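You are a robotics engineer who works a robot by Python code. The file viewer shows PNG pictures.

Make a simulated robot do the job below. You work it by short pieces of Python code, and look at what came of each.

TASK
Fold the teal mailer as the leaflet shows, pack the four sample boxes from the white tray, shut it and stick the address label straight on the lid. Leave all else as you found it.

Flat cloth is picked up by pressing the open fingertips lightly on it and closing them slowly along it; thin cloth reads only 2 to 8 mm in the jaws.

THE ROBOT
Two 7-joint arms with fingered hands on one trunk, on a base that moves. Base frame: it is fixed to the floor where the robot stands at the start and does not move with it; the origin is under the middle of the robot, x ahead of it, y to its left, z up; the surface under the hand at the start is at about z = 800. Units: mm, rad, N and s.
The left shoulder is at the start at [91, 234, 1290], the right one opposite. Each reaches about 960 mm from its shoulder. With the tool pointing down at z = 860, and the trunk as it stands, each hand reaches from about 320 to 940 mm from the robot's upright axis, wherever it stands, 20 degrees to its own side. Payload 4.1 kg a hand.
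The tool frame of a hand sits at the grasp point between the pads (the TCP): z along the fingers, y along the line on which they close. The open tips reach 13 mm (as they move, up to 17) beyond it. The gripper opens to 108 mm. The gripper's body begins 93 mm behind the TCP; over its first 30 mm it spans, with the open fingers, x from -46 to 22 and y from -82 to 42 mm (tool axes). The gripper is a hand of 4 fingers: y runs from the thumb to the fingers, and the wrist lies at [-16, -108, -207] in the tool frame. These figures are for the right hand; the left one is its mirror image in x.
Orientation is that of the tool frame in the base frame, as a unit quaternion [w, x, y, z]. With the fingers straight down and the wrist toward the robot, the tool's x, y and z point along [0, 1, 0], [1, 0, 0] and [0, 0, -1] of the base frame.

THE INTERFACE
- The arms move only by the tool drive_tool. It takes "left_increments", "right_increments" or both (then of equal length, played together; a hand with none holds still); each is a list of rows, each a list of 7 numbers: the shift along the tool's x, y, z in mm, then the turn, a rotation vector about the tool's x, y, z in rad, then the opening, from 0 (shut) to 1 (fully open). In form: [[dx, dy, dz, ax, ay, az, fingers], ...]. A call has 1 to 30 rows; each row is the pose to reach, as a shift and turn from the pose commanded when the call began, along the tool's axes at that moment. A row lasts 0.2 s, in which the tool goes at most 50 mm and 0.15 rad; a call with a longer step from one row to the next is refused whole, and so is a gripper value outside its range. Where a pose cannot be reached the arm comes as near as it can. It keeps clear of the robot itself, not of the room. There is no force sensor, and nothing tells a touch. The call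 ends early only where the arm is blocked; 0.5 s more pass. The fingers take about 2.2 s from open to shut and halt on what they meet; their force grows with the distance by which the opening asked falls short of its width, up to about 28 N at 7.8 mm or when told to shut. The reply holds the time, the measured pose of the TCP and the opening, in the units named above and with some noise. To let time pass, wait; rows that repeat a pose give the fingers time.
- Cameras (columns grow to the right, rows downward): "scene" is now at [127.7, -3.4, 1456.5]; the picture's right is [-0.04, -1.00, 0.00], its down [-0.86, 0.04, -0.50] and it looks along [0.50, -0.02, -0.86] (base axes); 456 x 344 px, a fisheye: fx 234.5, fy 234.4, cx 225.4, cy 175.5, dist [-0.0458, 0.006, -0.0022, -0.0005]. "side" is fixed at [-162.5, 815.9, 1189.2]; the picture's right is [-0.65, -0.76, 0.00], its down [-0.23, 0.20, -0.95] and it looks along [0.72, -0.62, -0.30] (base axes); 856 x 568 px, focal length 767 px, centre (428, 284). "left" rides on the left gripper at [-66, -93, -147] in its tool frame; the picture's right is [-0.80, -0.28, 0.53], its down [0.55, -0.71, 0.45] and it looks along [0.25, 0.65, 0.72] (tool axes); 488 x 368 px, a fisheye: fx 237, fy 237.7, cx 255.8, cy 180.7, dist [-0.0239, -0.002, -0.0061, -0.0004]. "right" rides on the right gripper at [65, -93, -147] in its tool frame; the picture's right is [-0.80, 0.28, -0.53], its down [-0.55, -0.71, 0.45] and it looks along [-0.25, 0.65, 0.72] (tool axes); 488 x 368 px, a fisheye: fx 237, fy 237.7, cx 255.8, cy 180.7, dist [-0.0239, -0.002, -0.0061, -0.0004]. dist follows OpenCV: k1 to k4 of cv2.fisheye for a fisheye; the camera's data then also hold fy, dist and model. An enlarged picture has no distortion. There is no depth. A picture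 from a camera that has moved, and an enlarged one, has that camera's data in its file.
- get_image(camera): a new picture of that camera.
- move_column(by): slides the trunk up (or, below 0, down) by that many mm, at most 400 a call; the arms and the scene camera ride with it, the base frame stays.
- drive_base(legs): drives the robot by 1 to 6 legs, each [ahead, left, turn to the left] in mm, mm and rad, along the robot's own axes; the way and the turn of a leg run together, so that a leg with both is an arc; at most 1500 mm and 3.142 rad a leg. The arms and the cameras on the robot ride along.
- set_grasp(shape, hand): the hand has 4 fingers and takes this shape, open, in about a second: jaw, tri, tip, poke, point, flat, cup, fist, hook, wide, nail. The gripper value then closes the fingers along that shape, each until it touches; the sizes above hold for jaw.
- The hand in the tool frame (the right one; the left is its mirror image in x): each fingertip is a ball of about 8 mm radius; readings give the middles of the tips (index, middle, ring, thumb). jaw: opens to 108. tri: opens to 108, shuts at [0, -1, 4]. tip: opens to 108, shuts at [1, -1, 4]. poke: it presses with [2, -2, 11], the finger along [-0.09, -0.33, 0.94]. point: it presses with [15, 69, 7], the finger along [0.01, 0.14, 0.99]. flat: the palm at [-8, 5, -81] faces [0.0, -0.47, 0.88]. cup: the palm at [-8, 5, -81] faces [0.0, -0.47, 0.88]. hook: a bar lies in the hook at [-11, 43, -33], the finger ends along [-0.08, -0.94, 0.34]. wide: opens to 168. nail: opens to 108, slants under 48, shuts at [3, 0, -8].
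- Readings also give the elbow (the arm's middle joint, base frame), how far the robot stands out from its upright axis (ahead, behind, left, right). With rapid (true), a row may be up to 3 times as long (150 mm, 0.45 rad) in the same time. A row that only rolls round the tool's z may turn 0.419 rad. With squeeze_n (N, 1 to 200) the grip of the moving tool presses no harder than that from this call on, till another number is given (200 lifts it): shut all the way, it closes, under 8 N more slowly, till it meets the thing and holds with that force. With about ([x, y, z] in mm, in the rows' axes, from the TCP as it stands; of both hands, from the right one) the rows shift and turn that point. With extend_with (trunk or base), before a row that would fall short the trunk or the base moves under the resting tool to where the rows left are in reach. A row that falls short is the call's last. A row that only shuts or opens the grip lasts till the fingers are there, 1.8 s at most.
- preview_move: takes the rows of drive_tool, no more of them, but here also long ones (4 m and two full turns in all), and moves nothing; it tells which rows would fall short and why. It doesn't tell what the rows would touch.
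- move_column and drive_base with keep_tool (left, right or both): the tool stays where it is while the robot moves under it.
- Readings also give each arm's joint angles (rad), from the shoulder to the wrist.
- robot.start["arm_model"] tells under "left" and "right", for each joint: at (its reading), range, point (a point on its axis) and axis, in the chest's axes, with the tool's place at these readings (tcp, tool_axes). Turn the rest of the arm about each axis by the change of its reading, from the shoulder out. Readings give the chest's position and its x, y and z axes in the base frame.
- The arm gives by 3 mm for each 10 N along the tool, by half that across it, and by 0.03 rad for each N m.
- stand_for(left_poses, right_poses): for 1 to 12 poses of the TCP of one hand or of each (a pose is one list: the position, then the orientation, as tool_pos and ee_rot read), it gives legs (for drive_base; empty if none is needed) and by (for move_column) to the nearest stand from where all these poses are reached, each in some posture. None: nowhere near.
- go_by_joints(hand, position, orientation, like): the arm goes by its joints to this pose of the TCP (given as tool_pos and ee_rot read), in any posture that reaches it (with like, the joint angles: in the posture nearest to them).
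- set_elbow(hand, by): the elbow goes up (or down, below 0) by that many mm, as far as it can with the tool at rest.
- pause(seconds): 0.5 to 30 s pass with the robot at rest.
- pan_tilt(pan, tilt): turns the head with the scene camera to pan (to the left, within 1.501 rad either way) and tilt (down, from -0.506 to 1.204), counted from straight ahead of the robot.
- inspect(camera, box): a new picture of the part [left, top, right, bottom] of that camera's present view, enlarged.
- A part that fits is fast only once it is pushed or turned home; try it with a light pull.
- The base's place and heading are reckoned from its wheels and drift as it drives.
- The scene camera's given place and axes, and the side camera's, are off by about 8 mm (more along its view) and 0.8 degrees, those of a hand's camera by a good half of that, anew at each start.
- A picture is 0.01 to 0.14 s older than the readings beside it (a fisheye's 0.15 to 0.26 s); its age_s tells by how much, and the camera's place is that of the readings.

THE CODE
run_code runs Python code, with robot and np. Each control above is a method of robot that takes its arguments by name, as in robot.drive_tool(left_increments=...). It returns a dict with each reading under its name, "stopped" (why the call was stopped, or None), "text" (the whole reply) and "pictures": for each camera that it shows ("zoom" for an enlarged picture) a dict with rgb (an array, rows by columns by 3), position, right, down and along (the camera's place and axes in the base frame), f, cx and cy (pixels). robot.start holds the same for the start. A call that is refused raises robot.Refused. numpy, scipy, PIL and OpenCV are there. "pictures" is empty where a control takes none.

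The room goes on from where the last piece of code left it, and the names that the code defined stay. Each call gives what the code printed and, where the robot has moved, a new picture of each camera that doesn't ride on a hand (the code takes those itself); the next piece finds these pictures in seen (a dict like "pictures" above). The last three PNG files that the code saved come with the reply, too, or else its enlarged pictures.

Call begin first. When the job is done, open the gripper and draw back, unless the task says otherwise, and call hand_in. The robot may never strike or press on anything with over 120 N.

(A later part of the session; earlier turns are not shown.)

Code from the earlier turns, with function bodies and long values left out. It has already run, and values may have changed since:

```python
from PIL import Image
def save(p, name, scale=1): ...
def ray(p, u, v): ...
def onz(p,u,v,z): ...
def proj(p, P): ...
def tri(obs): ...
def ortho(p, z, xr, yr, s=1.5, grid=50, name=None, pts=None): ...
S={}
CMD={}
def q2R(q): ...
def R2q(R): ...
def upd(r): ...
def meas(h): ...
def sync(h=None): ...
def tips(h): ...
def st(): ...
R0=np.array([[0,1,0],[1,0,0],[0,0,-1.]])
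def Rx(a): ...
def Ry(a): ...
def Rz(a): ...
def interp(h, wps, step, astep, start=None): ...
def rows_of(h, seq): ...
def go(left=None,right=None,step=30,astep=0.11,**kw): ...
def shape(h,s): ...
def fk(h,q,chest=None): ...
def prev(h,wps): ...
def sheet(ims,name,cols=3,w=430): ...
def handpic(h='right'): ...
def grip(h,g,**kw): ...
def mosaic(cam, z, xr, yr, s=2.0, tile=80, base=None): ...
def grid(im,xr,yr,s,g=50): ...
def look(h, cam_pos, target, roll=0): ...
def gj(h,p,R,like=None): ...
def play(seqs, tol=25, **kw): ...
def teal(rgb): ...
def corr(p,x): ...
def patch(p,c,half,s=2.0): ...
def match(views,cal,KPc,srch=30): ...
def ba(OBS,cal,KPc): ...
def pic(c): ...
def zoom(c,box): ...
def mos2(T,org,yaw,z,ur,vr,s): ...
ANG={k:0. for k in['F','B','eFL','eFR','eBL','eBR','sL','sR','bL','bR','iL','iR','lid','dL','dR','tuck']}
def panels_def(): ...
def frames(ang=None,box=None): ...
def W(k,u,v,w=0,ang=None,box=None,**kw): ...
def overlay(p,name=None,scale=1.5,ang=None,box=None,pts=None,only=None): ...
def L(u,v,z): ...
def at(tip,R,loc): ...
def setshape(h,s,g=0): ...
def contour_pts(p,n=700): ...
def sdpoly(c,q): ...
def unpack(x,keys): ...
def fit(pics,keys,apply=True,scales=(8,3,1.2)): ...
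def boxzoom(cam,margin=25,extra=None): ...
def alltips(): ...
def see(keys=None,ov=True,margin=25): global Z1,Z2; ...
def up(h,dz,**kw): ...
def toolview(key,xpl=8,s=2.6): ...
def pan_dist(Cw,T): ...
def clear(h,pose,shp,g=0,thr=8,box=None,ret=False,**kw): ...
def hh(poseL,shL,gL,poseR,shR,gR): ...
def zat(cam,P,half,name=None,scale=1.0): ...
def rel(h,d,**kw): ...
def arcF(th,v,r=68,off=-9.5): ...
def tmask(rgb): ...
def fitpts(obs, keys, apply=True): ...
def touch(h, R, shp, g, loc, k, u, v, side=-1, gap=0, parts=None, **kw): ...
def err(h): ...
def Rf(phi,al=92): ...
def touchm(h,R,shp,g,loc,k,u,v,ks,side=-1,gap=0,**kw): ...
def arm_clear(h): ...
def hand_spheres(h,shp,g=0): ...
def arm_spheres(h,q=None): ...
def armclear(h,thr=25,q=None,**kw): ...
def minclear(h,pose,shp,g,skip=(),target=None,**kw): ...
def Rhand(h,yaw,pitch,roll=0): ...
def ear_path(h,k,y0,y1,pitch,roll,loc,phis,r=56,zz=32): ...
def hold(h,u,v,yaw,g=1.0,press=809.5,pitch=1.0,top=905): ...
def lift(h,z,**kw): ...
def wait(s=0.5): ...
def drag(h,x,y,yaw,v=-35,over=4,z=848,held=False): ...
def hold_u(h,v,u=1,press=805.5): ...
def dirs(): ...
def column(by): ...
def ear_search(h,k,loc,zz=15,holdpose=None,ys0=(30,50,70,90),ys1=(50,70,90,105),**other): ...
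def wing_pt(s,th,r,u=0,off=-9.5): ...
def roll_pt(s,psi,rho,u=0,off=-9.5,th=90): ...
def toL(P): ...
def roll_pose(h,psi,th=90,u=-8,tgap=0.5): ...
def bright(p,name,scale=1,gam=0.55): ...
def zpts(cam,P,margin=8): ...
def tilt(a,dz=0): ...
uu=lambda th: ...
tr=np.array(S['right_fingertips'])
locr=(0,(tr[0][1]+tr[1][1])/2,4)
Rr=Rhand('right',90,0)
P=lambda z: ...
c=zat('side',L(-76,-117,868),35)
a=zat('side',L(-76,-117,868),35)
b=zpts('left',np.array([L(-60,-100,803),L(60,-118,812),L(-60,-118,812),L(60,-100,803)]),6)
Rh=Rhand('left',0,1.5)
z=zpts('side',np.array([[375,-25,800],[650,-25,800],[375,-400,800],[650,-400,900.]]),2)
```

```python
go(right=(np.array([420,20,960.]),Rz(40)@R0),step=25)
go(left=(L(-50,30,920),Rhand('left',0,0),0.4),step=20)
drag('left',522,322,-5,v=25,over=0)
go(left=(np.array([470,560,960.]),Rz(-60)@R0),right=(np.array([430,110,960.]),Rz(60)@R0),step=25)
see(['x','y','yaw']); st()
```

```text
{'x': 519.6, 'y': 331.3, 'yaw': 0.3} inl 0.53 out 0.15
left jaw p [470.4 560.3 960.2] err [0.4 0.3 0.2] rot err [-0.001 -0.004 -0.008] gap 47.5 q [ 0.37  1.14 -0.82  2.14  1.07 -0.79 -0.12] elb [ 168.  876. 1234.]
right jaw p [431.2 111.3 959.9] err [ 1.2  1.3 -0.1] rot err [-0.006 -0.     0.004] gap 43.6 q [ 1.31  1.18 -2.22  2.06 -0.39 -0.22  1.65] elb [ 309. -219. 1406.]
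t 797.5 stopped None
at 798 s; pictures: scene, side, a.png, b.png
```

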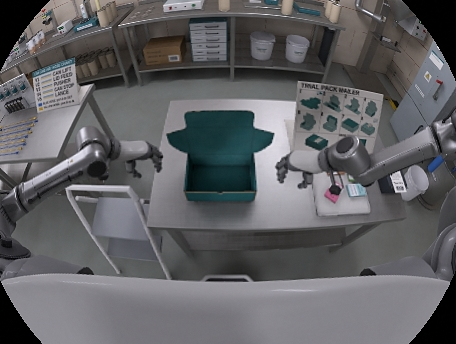

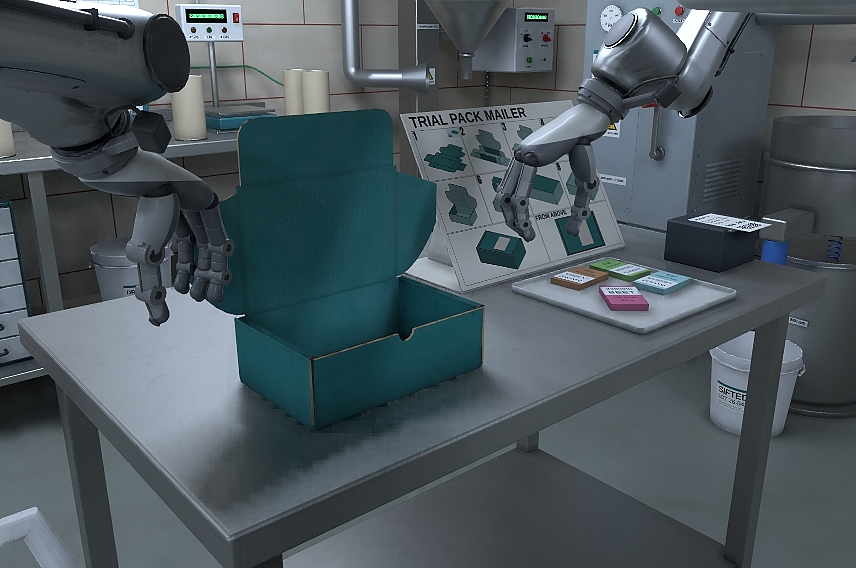

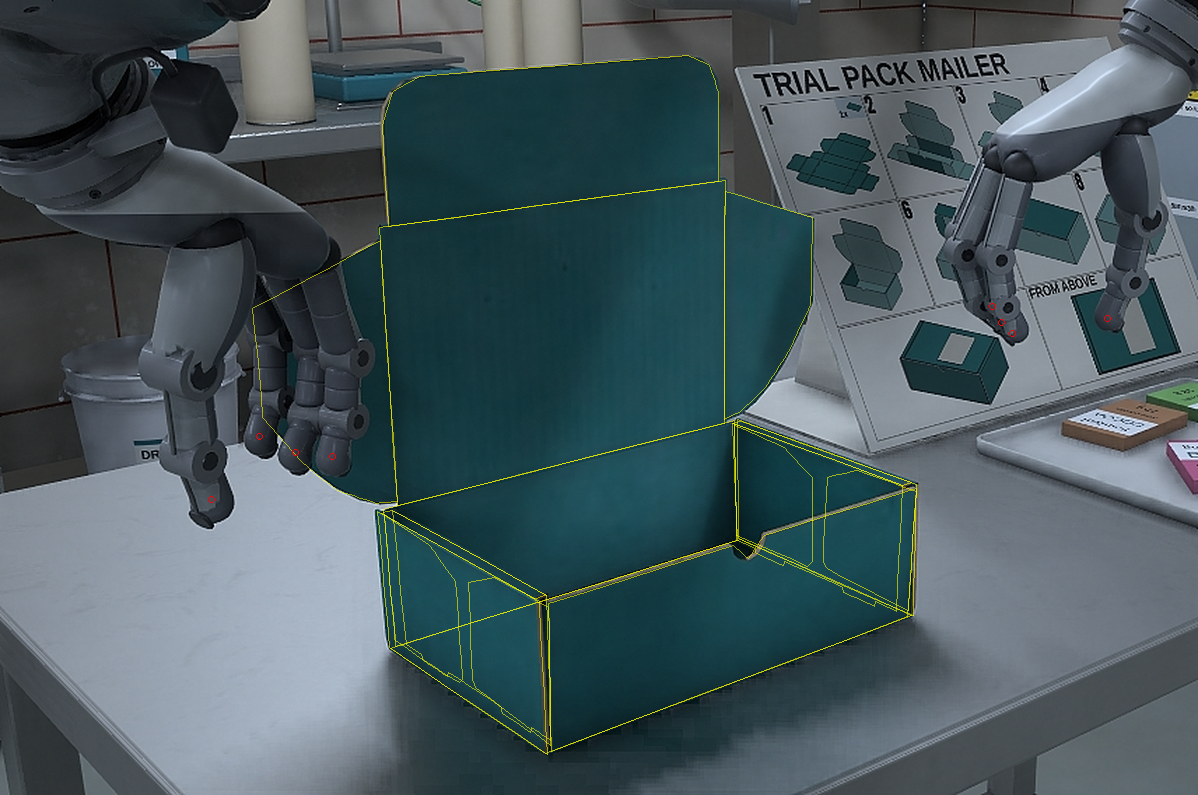

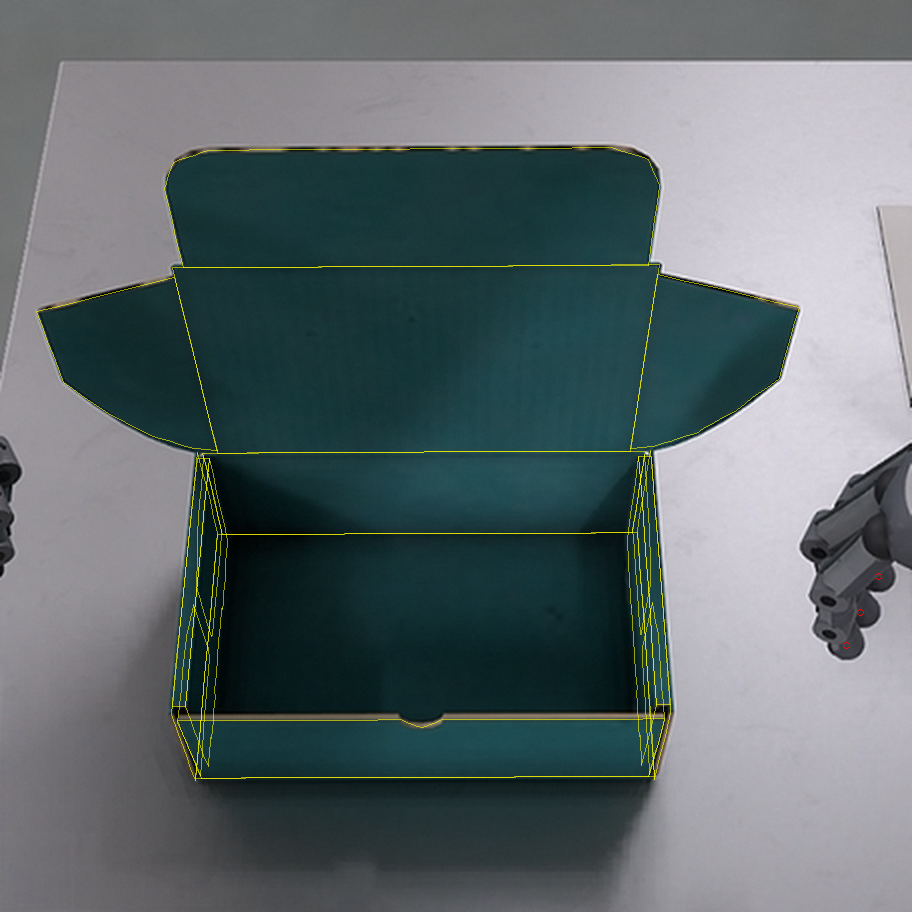

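```python
ANG.update(F=88)
def dust_pose(h,d,t=82,s=52,yaw=90,pitch=-30,off=-9.5,**kw):
    sg=1 if h=='left' else -1; k='dL' if sg>0 else 'dR'
    loc=(-15*sg,67,0)
    return at(W(k,155.5+t,sg*(110+s),off,**{k:d},**kw),Rhand(h,yaw,pitch),loc)
for yaw,pitch in ((90,-30),(80,-30),(90,-45),(100,-30)):
    print(yaw,pitch)
    for d in (0,20,45,70,90,105):
        P=dust_pose('left',d,yaw=yaw,pitch=pitch)
        print('  ',d,P[0].round(0),clear('left',P,'point',0,thr=8,dL=d),hh(P,'point',0,(L(1,40,815),Rhand('right',0,1.5)),'jaw',1))
r=prev('left',[dust_pose('left',d) for d in (-20,0,30,60,90,105)])
r=prev('right',[(L(-14,40,920),Rhand('right',0,1.5)),(L(1,40,810),Rhand('right',0,1.5))])
r=prev('right',[dust_pose('right',d) for d in (-20,0,30,60,90,105)])
r=prev('left',[(L(-14,-40,920),Rhand('left',0,1.5)),(L(1,-40,810),Rhand('left',0,1.5))])
```

```text
90 -30
   0 [617. 552. 929.] {'dL': {'i1': 2, 'i2': 1, 'itip': 1}} (120, 'itip', 'i0')
   20 [599. 552. 928.] {'dL': {'i1': 6, 'i2': 2, 'itip': 1}} (113, 'itip', 'palm')
   45 [578. 543. 927.] {'dL': {'i2': 2, 'itip': 1}} (99, 'itip', 'palm')
   70 [562. 526. 927.] {'dL': {'i2': 2, 'itip': 0}} (81, 'itip', 'palm')
   90 [556. 509. 927.] {'dL': {'i2': 2, 'itip': 0}} (64, 'itip', 'palm')
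   105 [555. 495. 927.] {'dL': {'i2': 2, 'itip': 0}} (52, 'itip', 'palm')
80 -30
   0 [607. 554. 929.] {'dL': {'i1': -1, 'i2': 0, 'itip': 1}} (120, 'itip', 'i0')
   20 [589. 554. 928.] {'dL': {'i1': 4, 'i2': 1, 'itip': 1}} (113, 'itip', 'palm')
   45 [568. 545. 927.] {'dL': {'i2': 2, 'itip': 1}} (99, 'itip', 'palm')
   70 [552. 528. 927.] {'dL': {'i2': 2, 'itip': 0}} (81, 'itip', 'palm')
   90 [546. 511. 927.] {'dL': {'i2': 2, 'itip': 0}} (64, 'itip', 'palm')
   105 [545. 497. 927.] {'dL': {'i2': 2, 'itip': 0}} (52, 'itip', 'palm')
90 -45
   0 [617. 541. 915.] {'dL': {'i1': 2, 'i2': 1, 'itip': 1}} (120, 'itip', 'i0')
   20 [599. 541. 914.] {'dL': {'i1': 8, 'i2': 2, 'itip': 1}} (113, 'itip', 'palm')
   45 [578. 533. 913.] {'dL': {'i2': 3, 'itip': 1}} (99, 'itip', 'palm')
   70 [562. 516. 913.] {'dL': {'i2': 3, 'itip': 0}} (81, 'itip', 'palm')
   90 [556. 498. 913.] {'dL': {'i2': 3, 'itip': 0}} (64, 'itip', 'palm')
   105 [556. 485. 913.] {'dL': {'i2': 2, 'itip': 0}} (52, 'itip', 'palm')
100 -30
   0 [627. 548. 929.] {'dL': {'i1': 4, 'i2': 1, 'itip': 1}} (119, 'itip', 'i0')
   20 [609. 548. 928.] {'dL': {'i2': 2, 'itip': 1}} (112, 'itip', 'palm')
   45 [588. 540. 927.] {'dL': {'i2': 2, 'itip': 1}} (99, 'itip', 'palm')
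   70 [572. 523. 927.] {'dL': {'i2': 2, 'itip': 0}} (80, 'itip', 'palm')
   90 [566. 506. 927.] {'dL': {'i2': 2, 'itip': 0}} (64, 'itip', 'palm')
   105 [565. 492. 927.] {'dL': {'i2': 2, 'itip': 0}} (52, 'itip', 'palm')
every row is in reach
left fingertips at the last pose, as now bent (base frame): [[545.0, 465.0, 940.0], [564.0, 465.0, 940.0], [582.0, 466.0, 944.0], [557.0, 521.0, 909.0]]
every row is in reach
right fingertips at the last pose, as now bent (base frame): [[552.0, 379.0, 803.0], [553.0, 362.0, 805.0], [553.0, 344.0, 809.0], [493.0, 368.0, 807.0]]
every row is in reach
right fingertips at the last pose, as now bent (base frame): [[551.0, 195.0, 937.0], [569.0, 196.0, 938.0], [587.0, 194.0, 942.0], [562.0, 143.0, 910.0]]
every row is in reach
left fingertips at the last pose, as now bent (base frame): [[551.0, 281.0, 807.0], [551.0, 300.0, 807.0], [552.0, 318.0, 811.0], [487.0, 293.0, 810.0]]
at 798 s; pictures: scene, side
```

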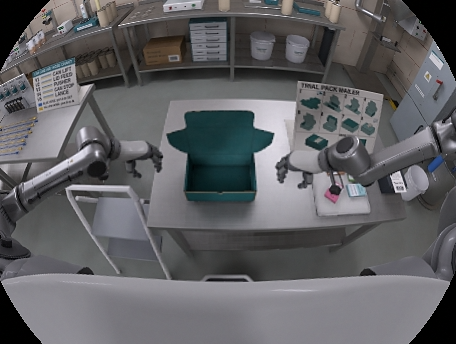

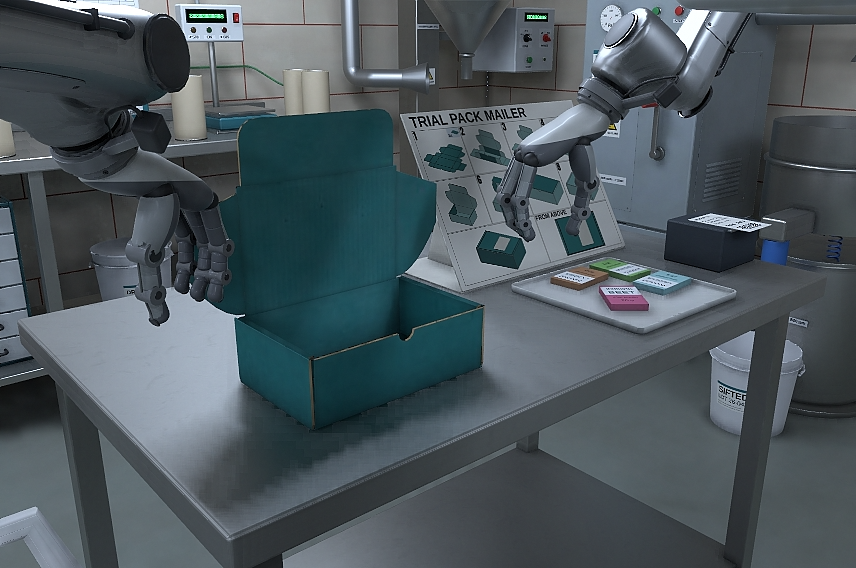

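```python
go(right=(L(-30,-60,935),Rhand('right',10,1.5),0.75),step=25)
hold_u('right',40,press=806.5)
tl=setshape('left','point',0); print(tl)
P0=dust_pose('left',0,t=68)
ud,vd=dirs()
go(left=[(P0[0]+vd*70+ud*-40+[0,0,20],P0[1]),(P0[0]+vd*60+ud*15,P0[1]),(P0[0]+ud*15,P0[1])],step=20)
print(armclear('left'),armclear('right'))
go(left=[dust_pose('left',d,t=68) for d in range(0,51,10)],step=6); wait()
ANG.update(dL=40)
see(['x','y','yaw','lid','dL']); st()
```

```text
hold err [ 4.3 -0.2  7.8] [811.3 812.6 813.9 811.1] {}
[[-15.1  67.4   0.3]
 [ 10.6  -7.4 -60.9]
 [ 26.9  -9.1 -66.8]
 [-10.9  33.6 -29.2]]
MSG {'left hand out of reach, approached as far as the arm can': 'row 10 (row 10: the arm is stretched; short by 10.0 mm and 0.0 rad)'}
STOPPED: None ['left']
left point p [623.1 613.9 916.7] err [-9.7 61.9  2.1] rot err [-0.009 -0.001 -0.009] gap 103.6 q [ 0.86  0.52 -0.08  0.38  1.63 -1.71 -1.91] elb [ 360.  687. 1207.]
right jaw p [523.8 370.9 813.4] err [ 3.5 -0.4  6.9] rot err [-0.01  -0.042 -0.003] gap 103.3 q [ 1.14  0.21 -2.05  1.48  0.35 -1.15  2.21] elb [ 399.   80. 1218.]
t 811.5 stopped None
Traceback (most recent call last):
  File "code110", line 6, in <module>
    go(left=[(P0[0]+vd*70+ud*-40+[0,0,20],P0[1]),(P0[0]+vd*60+ud*15,P0[1]),(P0[0]+ud*15,P0[1])],step=20)
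    ~~^^^^^^^^^^^^^^^^^^^^^^^^^^^^^^^^^^^^^^^^^^^^^^^^^^^^^^^^^^^^^^^^^^^^^^^^^^^^^^^^^^^^^^^^^^^^^^^^^^
  File "code7", line 68, in go
    return play(seqs,**kw)
  File "code14", line 25, in play
    raise RuntimeError('move ended early')
RuntimeError: move ended early
at 811 s; pictures: scene, side
```

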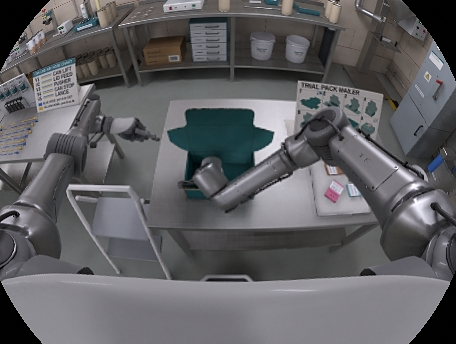

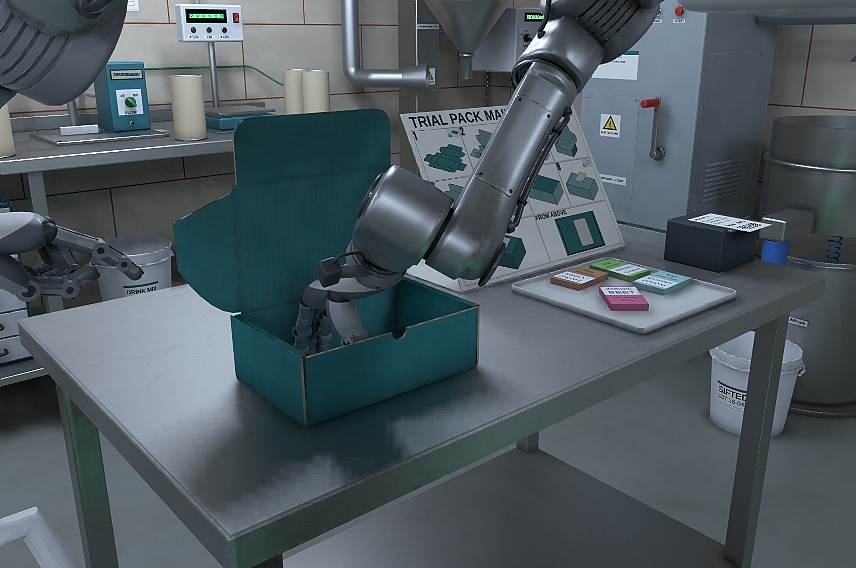

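```python
column(-110)
see(['x','y','yaw']); 
P0=dust_pose('left',0,t=68); ud,vd=dirs()
r=prev('left',[(P0[0]+vd*60+ud*12,P0[1]),(P0[0]+ud*12,P0[1])])
go(left=[(P0[0]+vd*60+ud*12,P0[1]),(P0[0]+ud*12,P0[1])],step=15)
print(armclear('left'),armclear('right'))
go(left=[dust_pose('left',d,t=68) for d in range(0,51,10)],step=6); wait()
ANG.update(dL=40)
see(['x','y','yaw','lid','dL']); st()
```

```text
col err [-1.  -1.3  2.3] [3.9 0.5 7.3]
{'x': 528.2, 'y': 332.7, 'yaw': -1.0} inl 0.41 out 0.12
every row is in reach
left fingertips at the last pose, as now bent (base frame): [[627.0, 492.0, 949.0], [654.0, 587.0, 965.0], [670.0, 591.0, 969.0], [631.0, 534.0, 958.0]]
{} {}
{'x': 527.0, 'y': 332.7, 'yaw': -0.7, 'lid': 11.7, 'dL': 41.0} inl 0.36 out 0.16
left point p [587.9 540.1 914.5] err [-0.  -0.3  1.3] rot err [0.002 0.002 0.01 ] gap 0.0 q [ 0.5   0.5   0.03  1.42  1.66 -1.67 -1.22] elb [ 261.  713. 1007.]
right jaw p [524.7 372.  813.7] err [4.4 0.7 7.2] rot err [-0.01  -0.045  0.   ] gap 104.0 q [ 1.32  0.33 -1.97  1.78  0.47 -1.28  2.2 ] elb [ 432.   61. 1191.]
t 818.9 stopped None
at 819 s; pictures: scene, side, a.png, b.png
```

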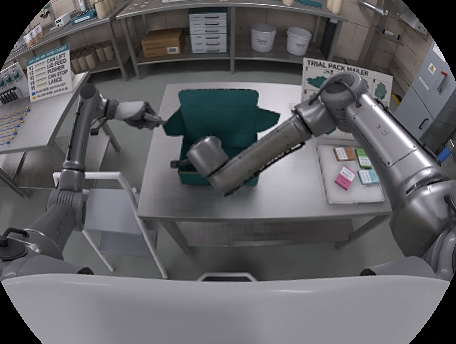

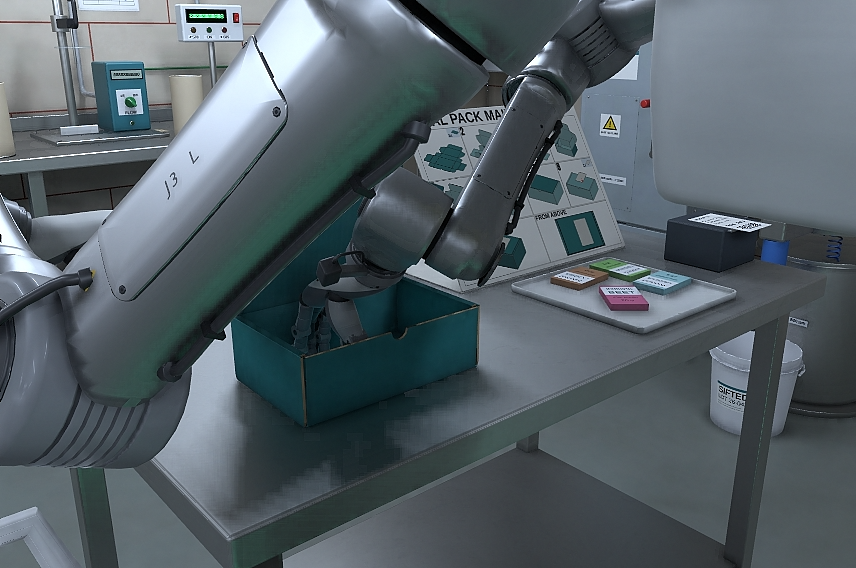

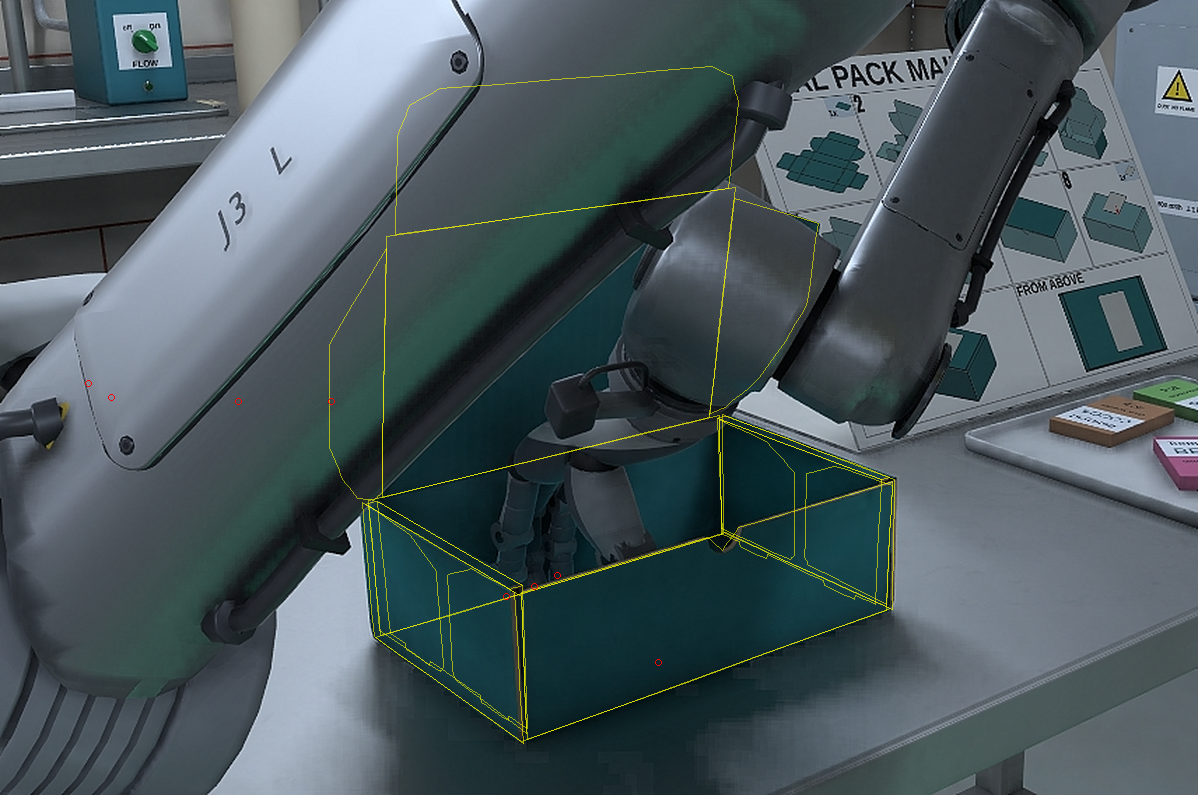

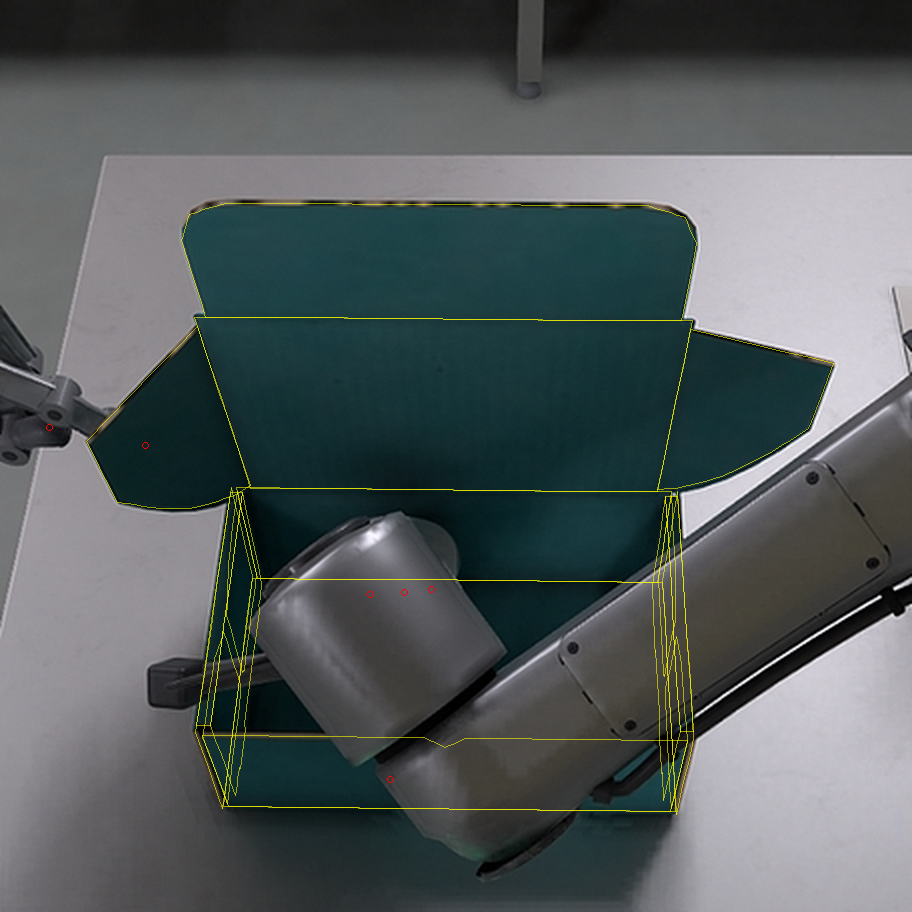

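```python
ANG.update(lid=2.2)
go(left=[dust_pose('left',d,t=68,lid=l) for d,l in ((50,6),(60,6),(70,5),(80,4),(90,3),(100,2))],step=6); wait()
ANG.update(dL=100)
see(['x','y','yaw','lid','dL']); st(); os.replace('b.png','c.png') if 'os' in globals() else Image.open('b.png').save('c.png')
go(left=[dust_pose('left',d,t=68,lid=2) for d in (85,70,55,45)],step=10)
go(left=(CMD['left'][0]+vd*40-ud*60,CMD['left'][1]),step=20)
ANG.update(dL=66)
see(['x','y','yaw','lid','dL'])
```

```text
{'x': 527.0, 'y': 332.5, 'yaw': -0.9, 'lid': 5.9, 'dL': -529.4} inl 0.32 out 0.2
left point p [566.6 499.4 913.8] err [ 0.1 -1.2  1. ] rot err [ 0.002 -0.003  0.003] gap 0.0 q [ 0.44  0.46  0.    1.56  1.63 -1.62 -1.14] elb [244. 700. 990.]
right jaw p [525.5 371.5 814. ] err [5.2 0.2 7.5] rot err [-0.01  -0.042  0.   ] gap 105.2 q [ 1.32  0.32 -1.97  1.78  0.47 -1.28  2.2 ] elb [ 429.   59. 1190.]
t 822.2 stopped None
{'x': 526.5, 'y': 333.1, 'yaw': -0.8, 'lid': 3.3, 'dL': 69.4} inl 0.39 out 0.14
at 825 s; pictures: scene, side, c.png, a.png, b.png
```

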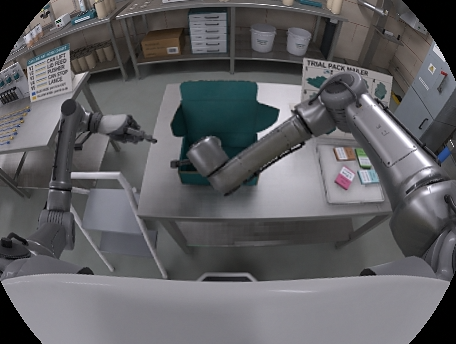

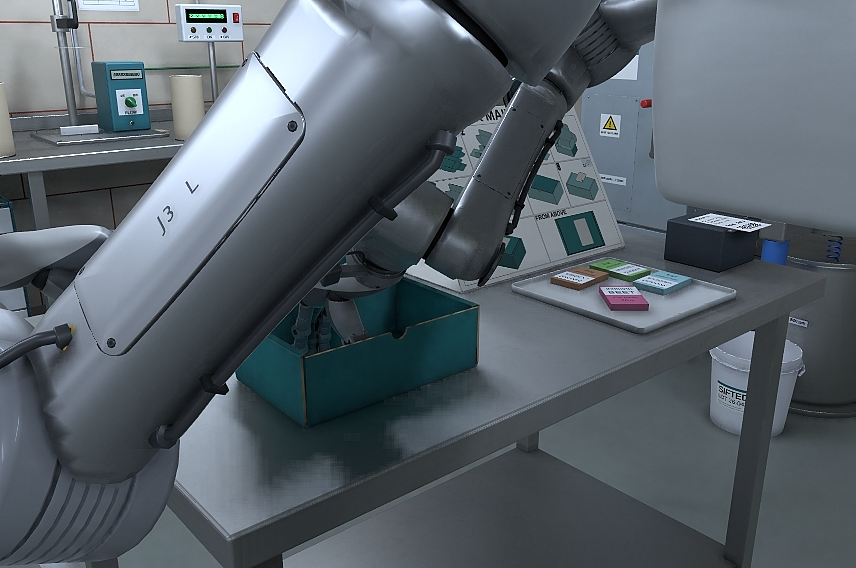

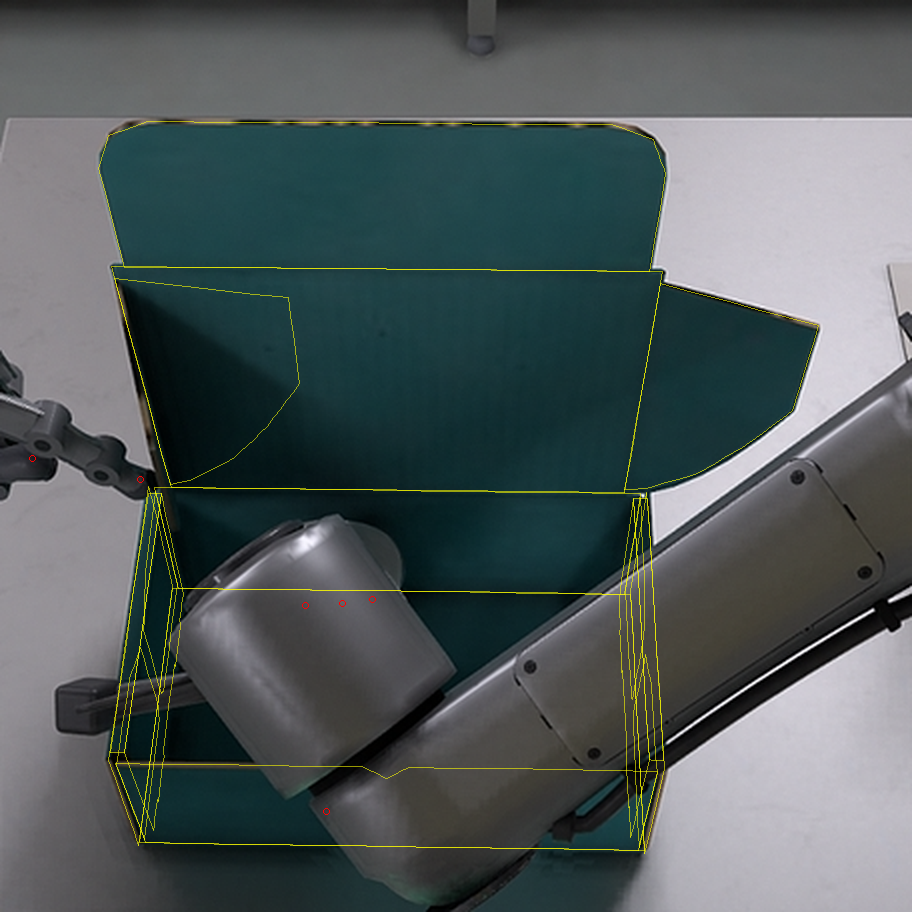

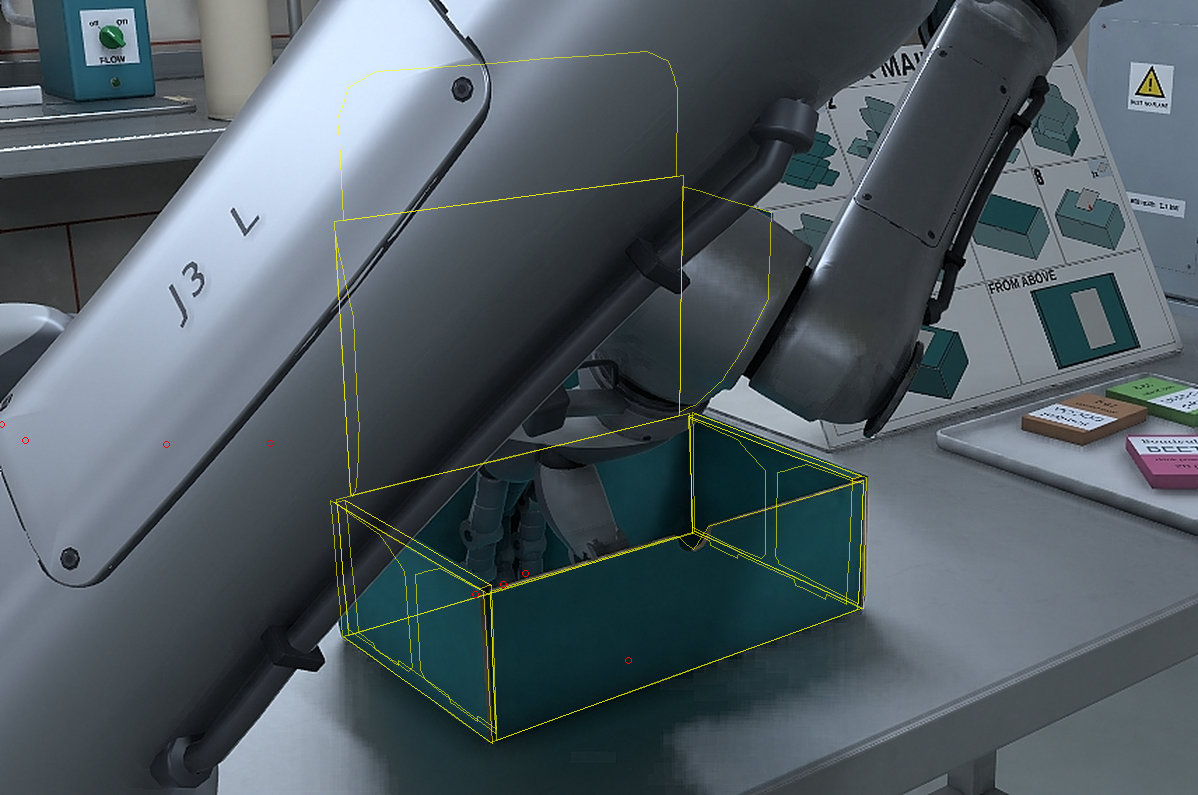

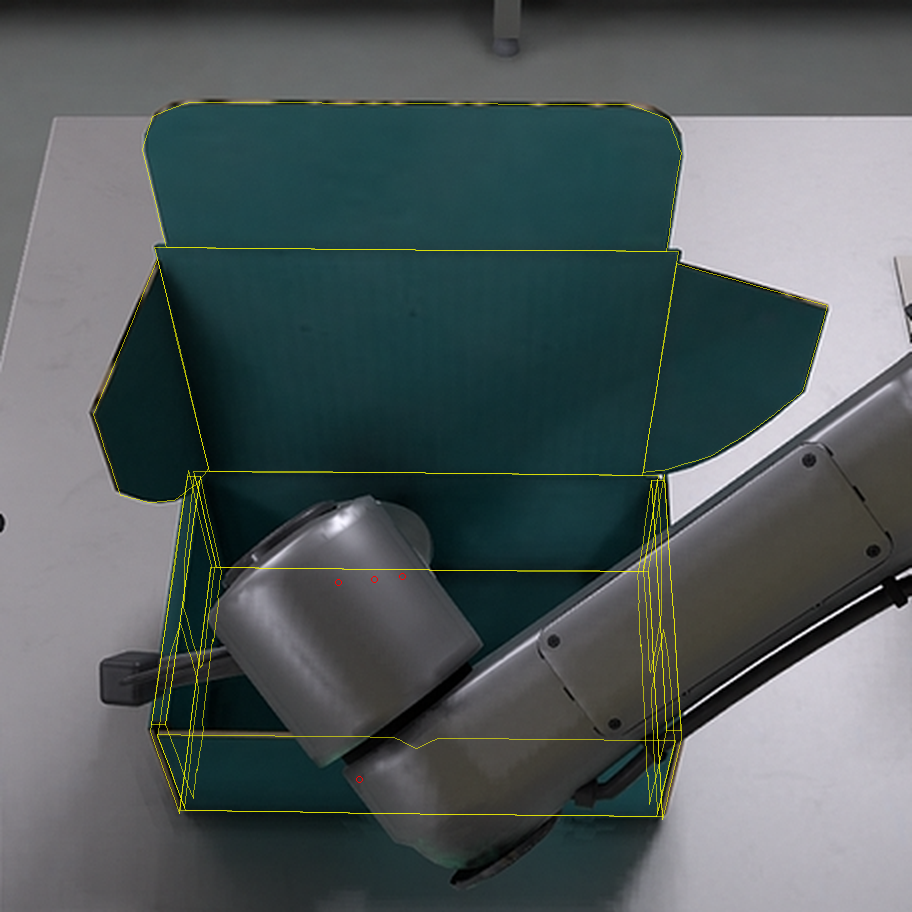

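```python
Rh=Rhand('right',0,1.5)
up('right',17,step=5); grip('right',0.75)
go(right=[(L(-12,40,850),Rh),(L(-14,40,920),Rh)],step=15)
go(right=[(L(-50,-100,935),Rhand('right',30,-5)),(L(-30,-260,935),Rhand('right',80,-25))],left=(L(-60,200,935),Rhand('left',55,-10)),step=25)
tl=setshape('left','jaw',0.75); tr=setshape('right','point',0)
see(['x','y','yaw','lid','dL'])
go(left=(L(-30,60,930),Rhand('left',15,1.5),0.75),step=25); st()
r=prev('left',[(L(-14,-40,920),Rhand('left',0,1.5)),(L(1,-40,810),Rhand('left',0,1.5))])
P0=dust_pose('right',0,t=68); ud,vd=dirs()
r=prev('right',[(P0[0]-vd*60+ud*12,P0[1]),(P0[0]+ud*12,P0[1])])
```

```text
{'x': 526.7, 'y': 332.5, 'yaw': -0.9, 'lid': 3.4, 'dL': 68.3} inl 0.43 out 0.16
left jaw p [497.  388.8 929.9] err [-0.6 -4.2 -0.1] rot err [0.006 0.    0.006] gap 81.9 q [ 0.32  0.2  -0.6   2.2   0.08 -1.77  0.51] elb [192. 600. 929.]
right point p [497.5  73.7 936.7] err [4.4 0.2 1.7] rot err [-0.005 -0.     0.005] gap 0.0 q [ 0.7   1.3  -1.27  1.72 -0.38  0.65  1.27] elb [ 210. -272. 1210.]
t 841.0 stopped None
every row is in reach
left fingertips at the last pose, as now bent (base frame): [[575.0, 282.0, 805.0], [575.0, 301.0, 805.0], [576.0, 319.0, 808.0], [479.0, 297.0, 808.0]]
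every row is in reach
right fingertips at the last pose, as now bent (base frame): [[622.0, 170.0, 950.0], [647.0, 74.0, 965.0], [663.0, 68.0, 969.0], [625.0, 127.0, 958.0]]
at 841 s; pictures: scene, side, a.png, b.png
```

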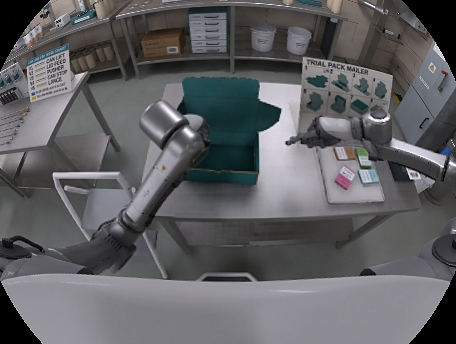

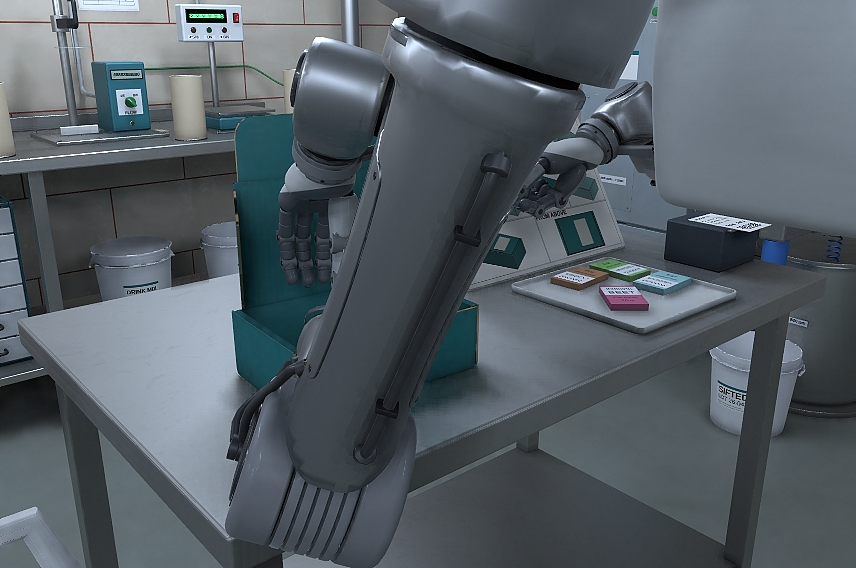

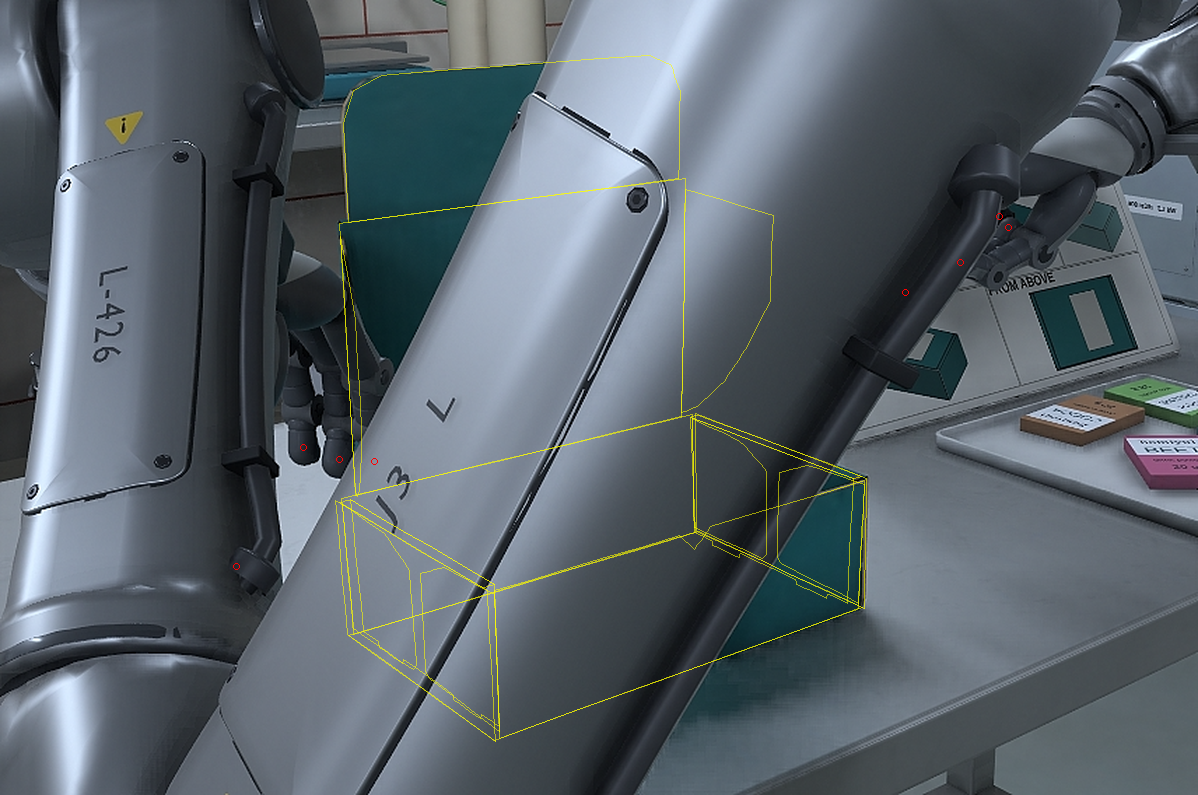

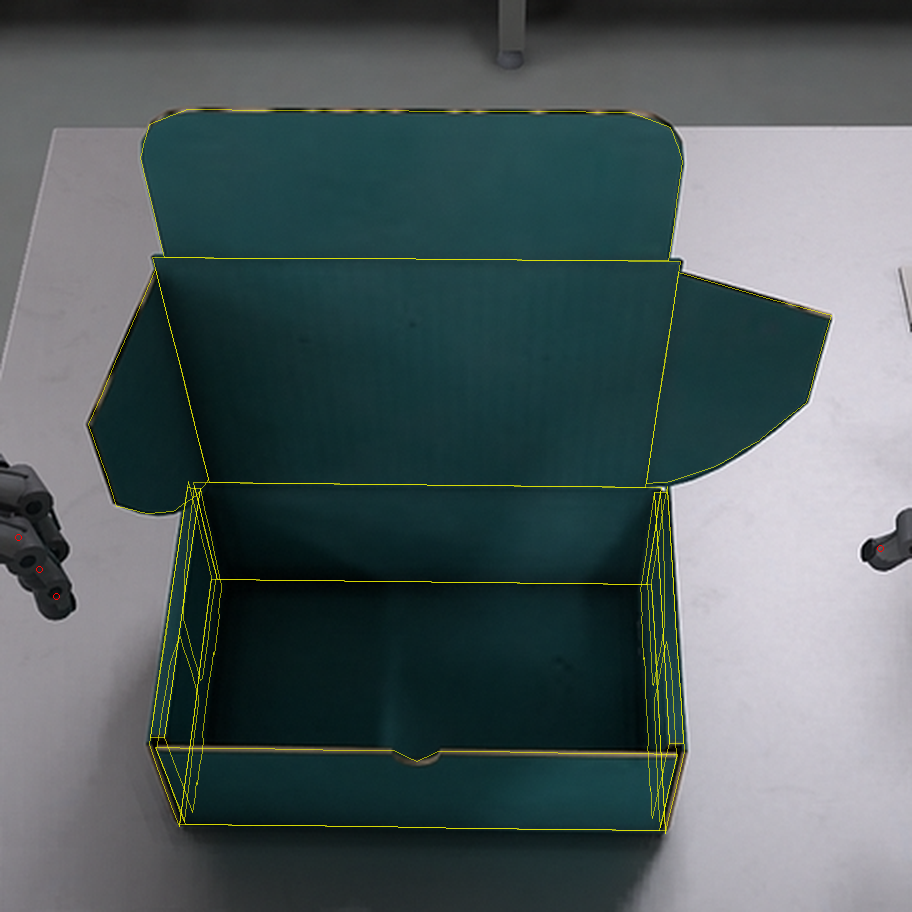

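```python
r=upd(robot.set_elbow(hand='left',by=200)); st()
go(left=(L(-14,-40,920),Rhand('left',0,1.5),0.75),step=25)
if S['left_elbow'][2]<1080: r=upd(robot.set_elbow(hand='left',by=200))
st(); see(['x','y','yaw','lid','dL']); print(armclear('left',80))
```

```text
left jaw p [497.5 388.6 929.9] err [-0.1 -4.4 -0.1] rot err [0.006 0.    0.004] gap 81.9 q [ 0.88  0.82 -1.32  2.28  0.41 -1.42  1.39] elb [ 332.  764. 1130.]
right point p [497.8  73.5 936.5] err [ 4.7 -0.   1.5] rot err [-0.005 -0.     0.005] gap 0.0 q [ 0.7   1.3  -1.27  1.72 -0.37  0.65  1.27] elb [ 210. -272. 1210.]
t 842.7 stopped None
left jaw p [513.3 290.7 919.9] err [ 1.2 -2.  -0.1] rot err [0.007 0.006 0.009] gap 81.9 q [ 0.95  0.48 -1.33  2.07  0.39 -1.7   1.64] elb [ 372.  645. 1089.]
right point p [497.8  73.4 936.5] err [ 4.7 -0.1  1.5] rot err [-0.005 -0.     0.005] gap 0.0 q [ 0.7   1.3  -1.27  1.72 -0.38  0.65  1.28] elb [ 210. -272. 1210.]
t 844.2 stopped None
{'x': 534.9, 'y': 328.5, 'yaw': -3.9, 'lid': 2.4, 'dL': 68.3} inl 0.32 out 0.14
{}
at 844 s; pictures: scene, side, a.png, b.png
```

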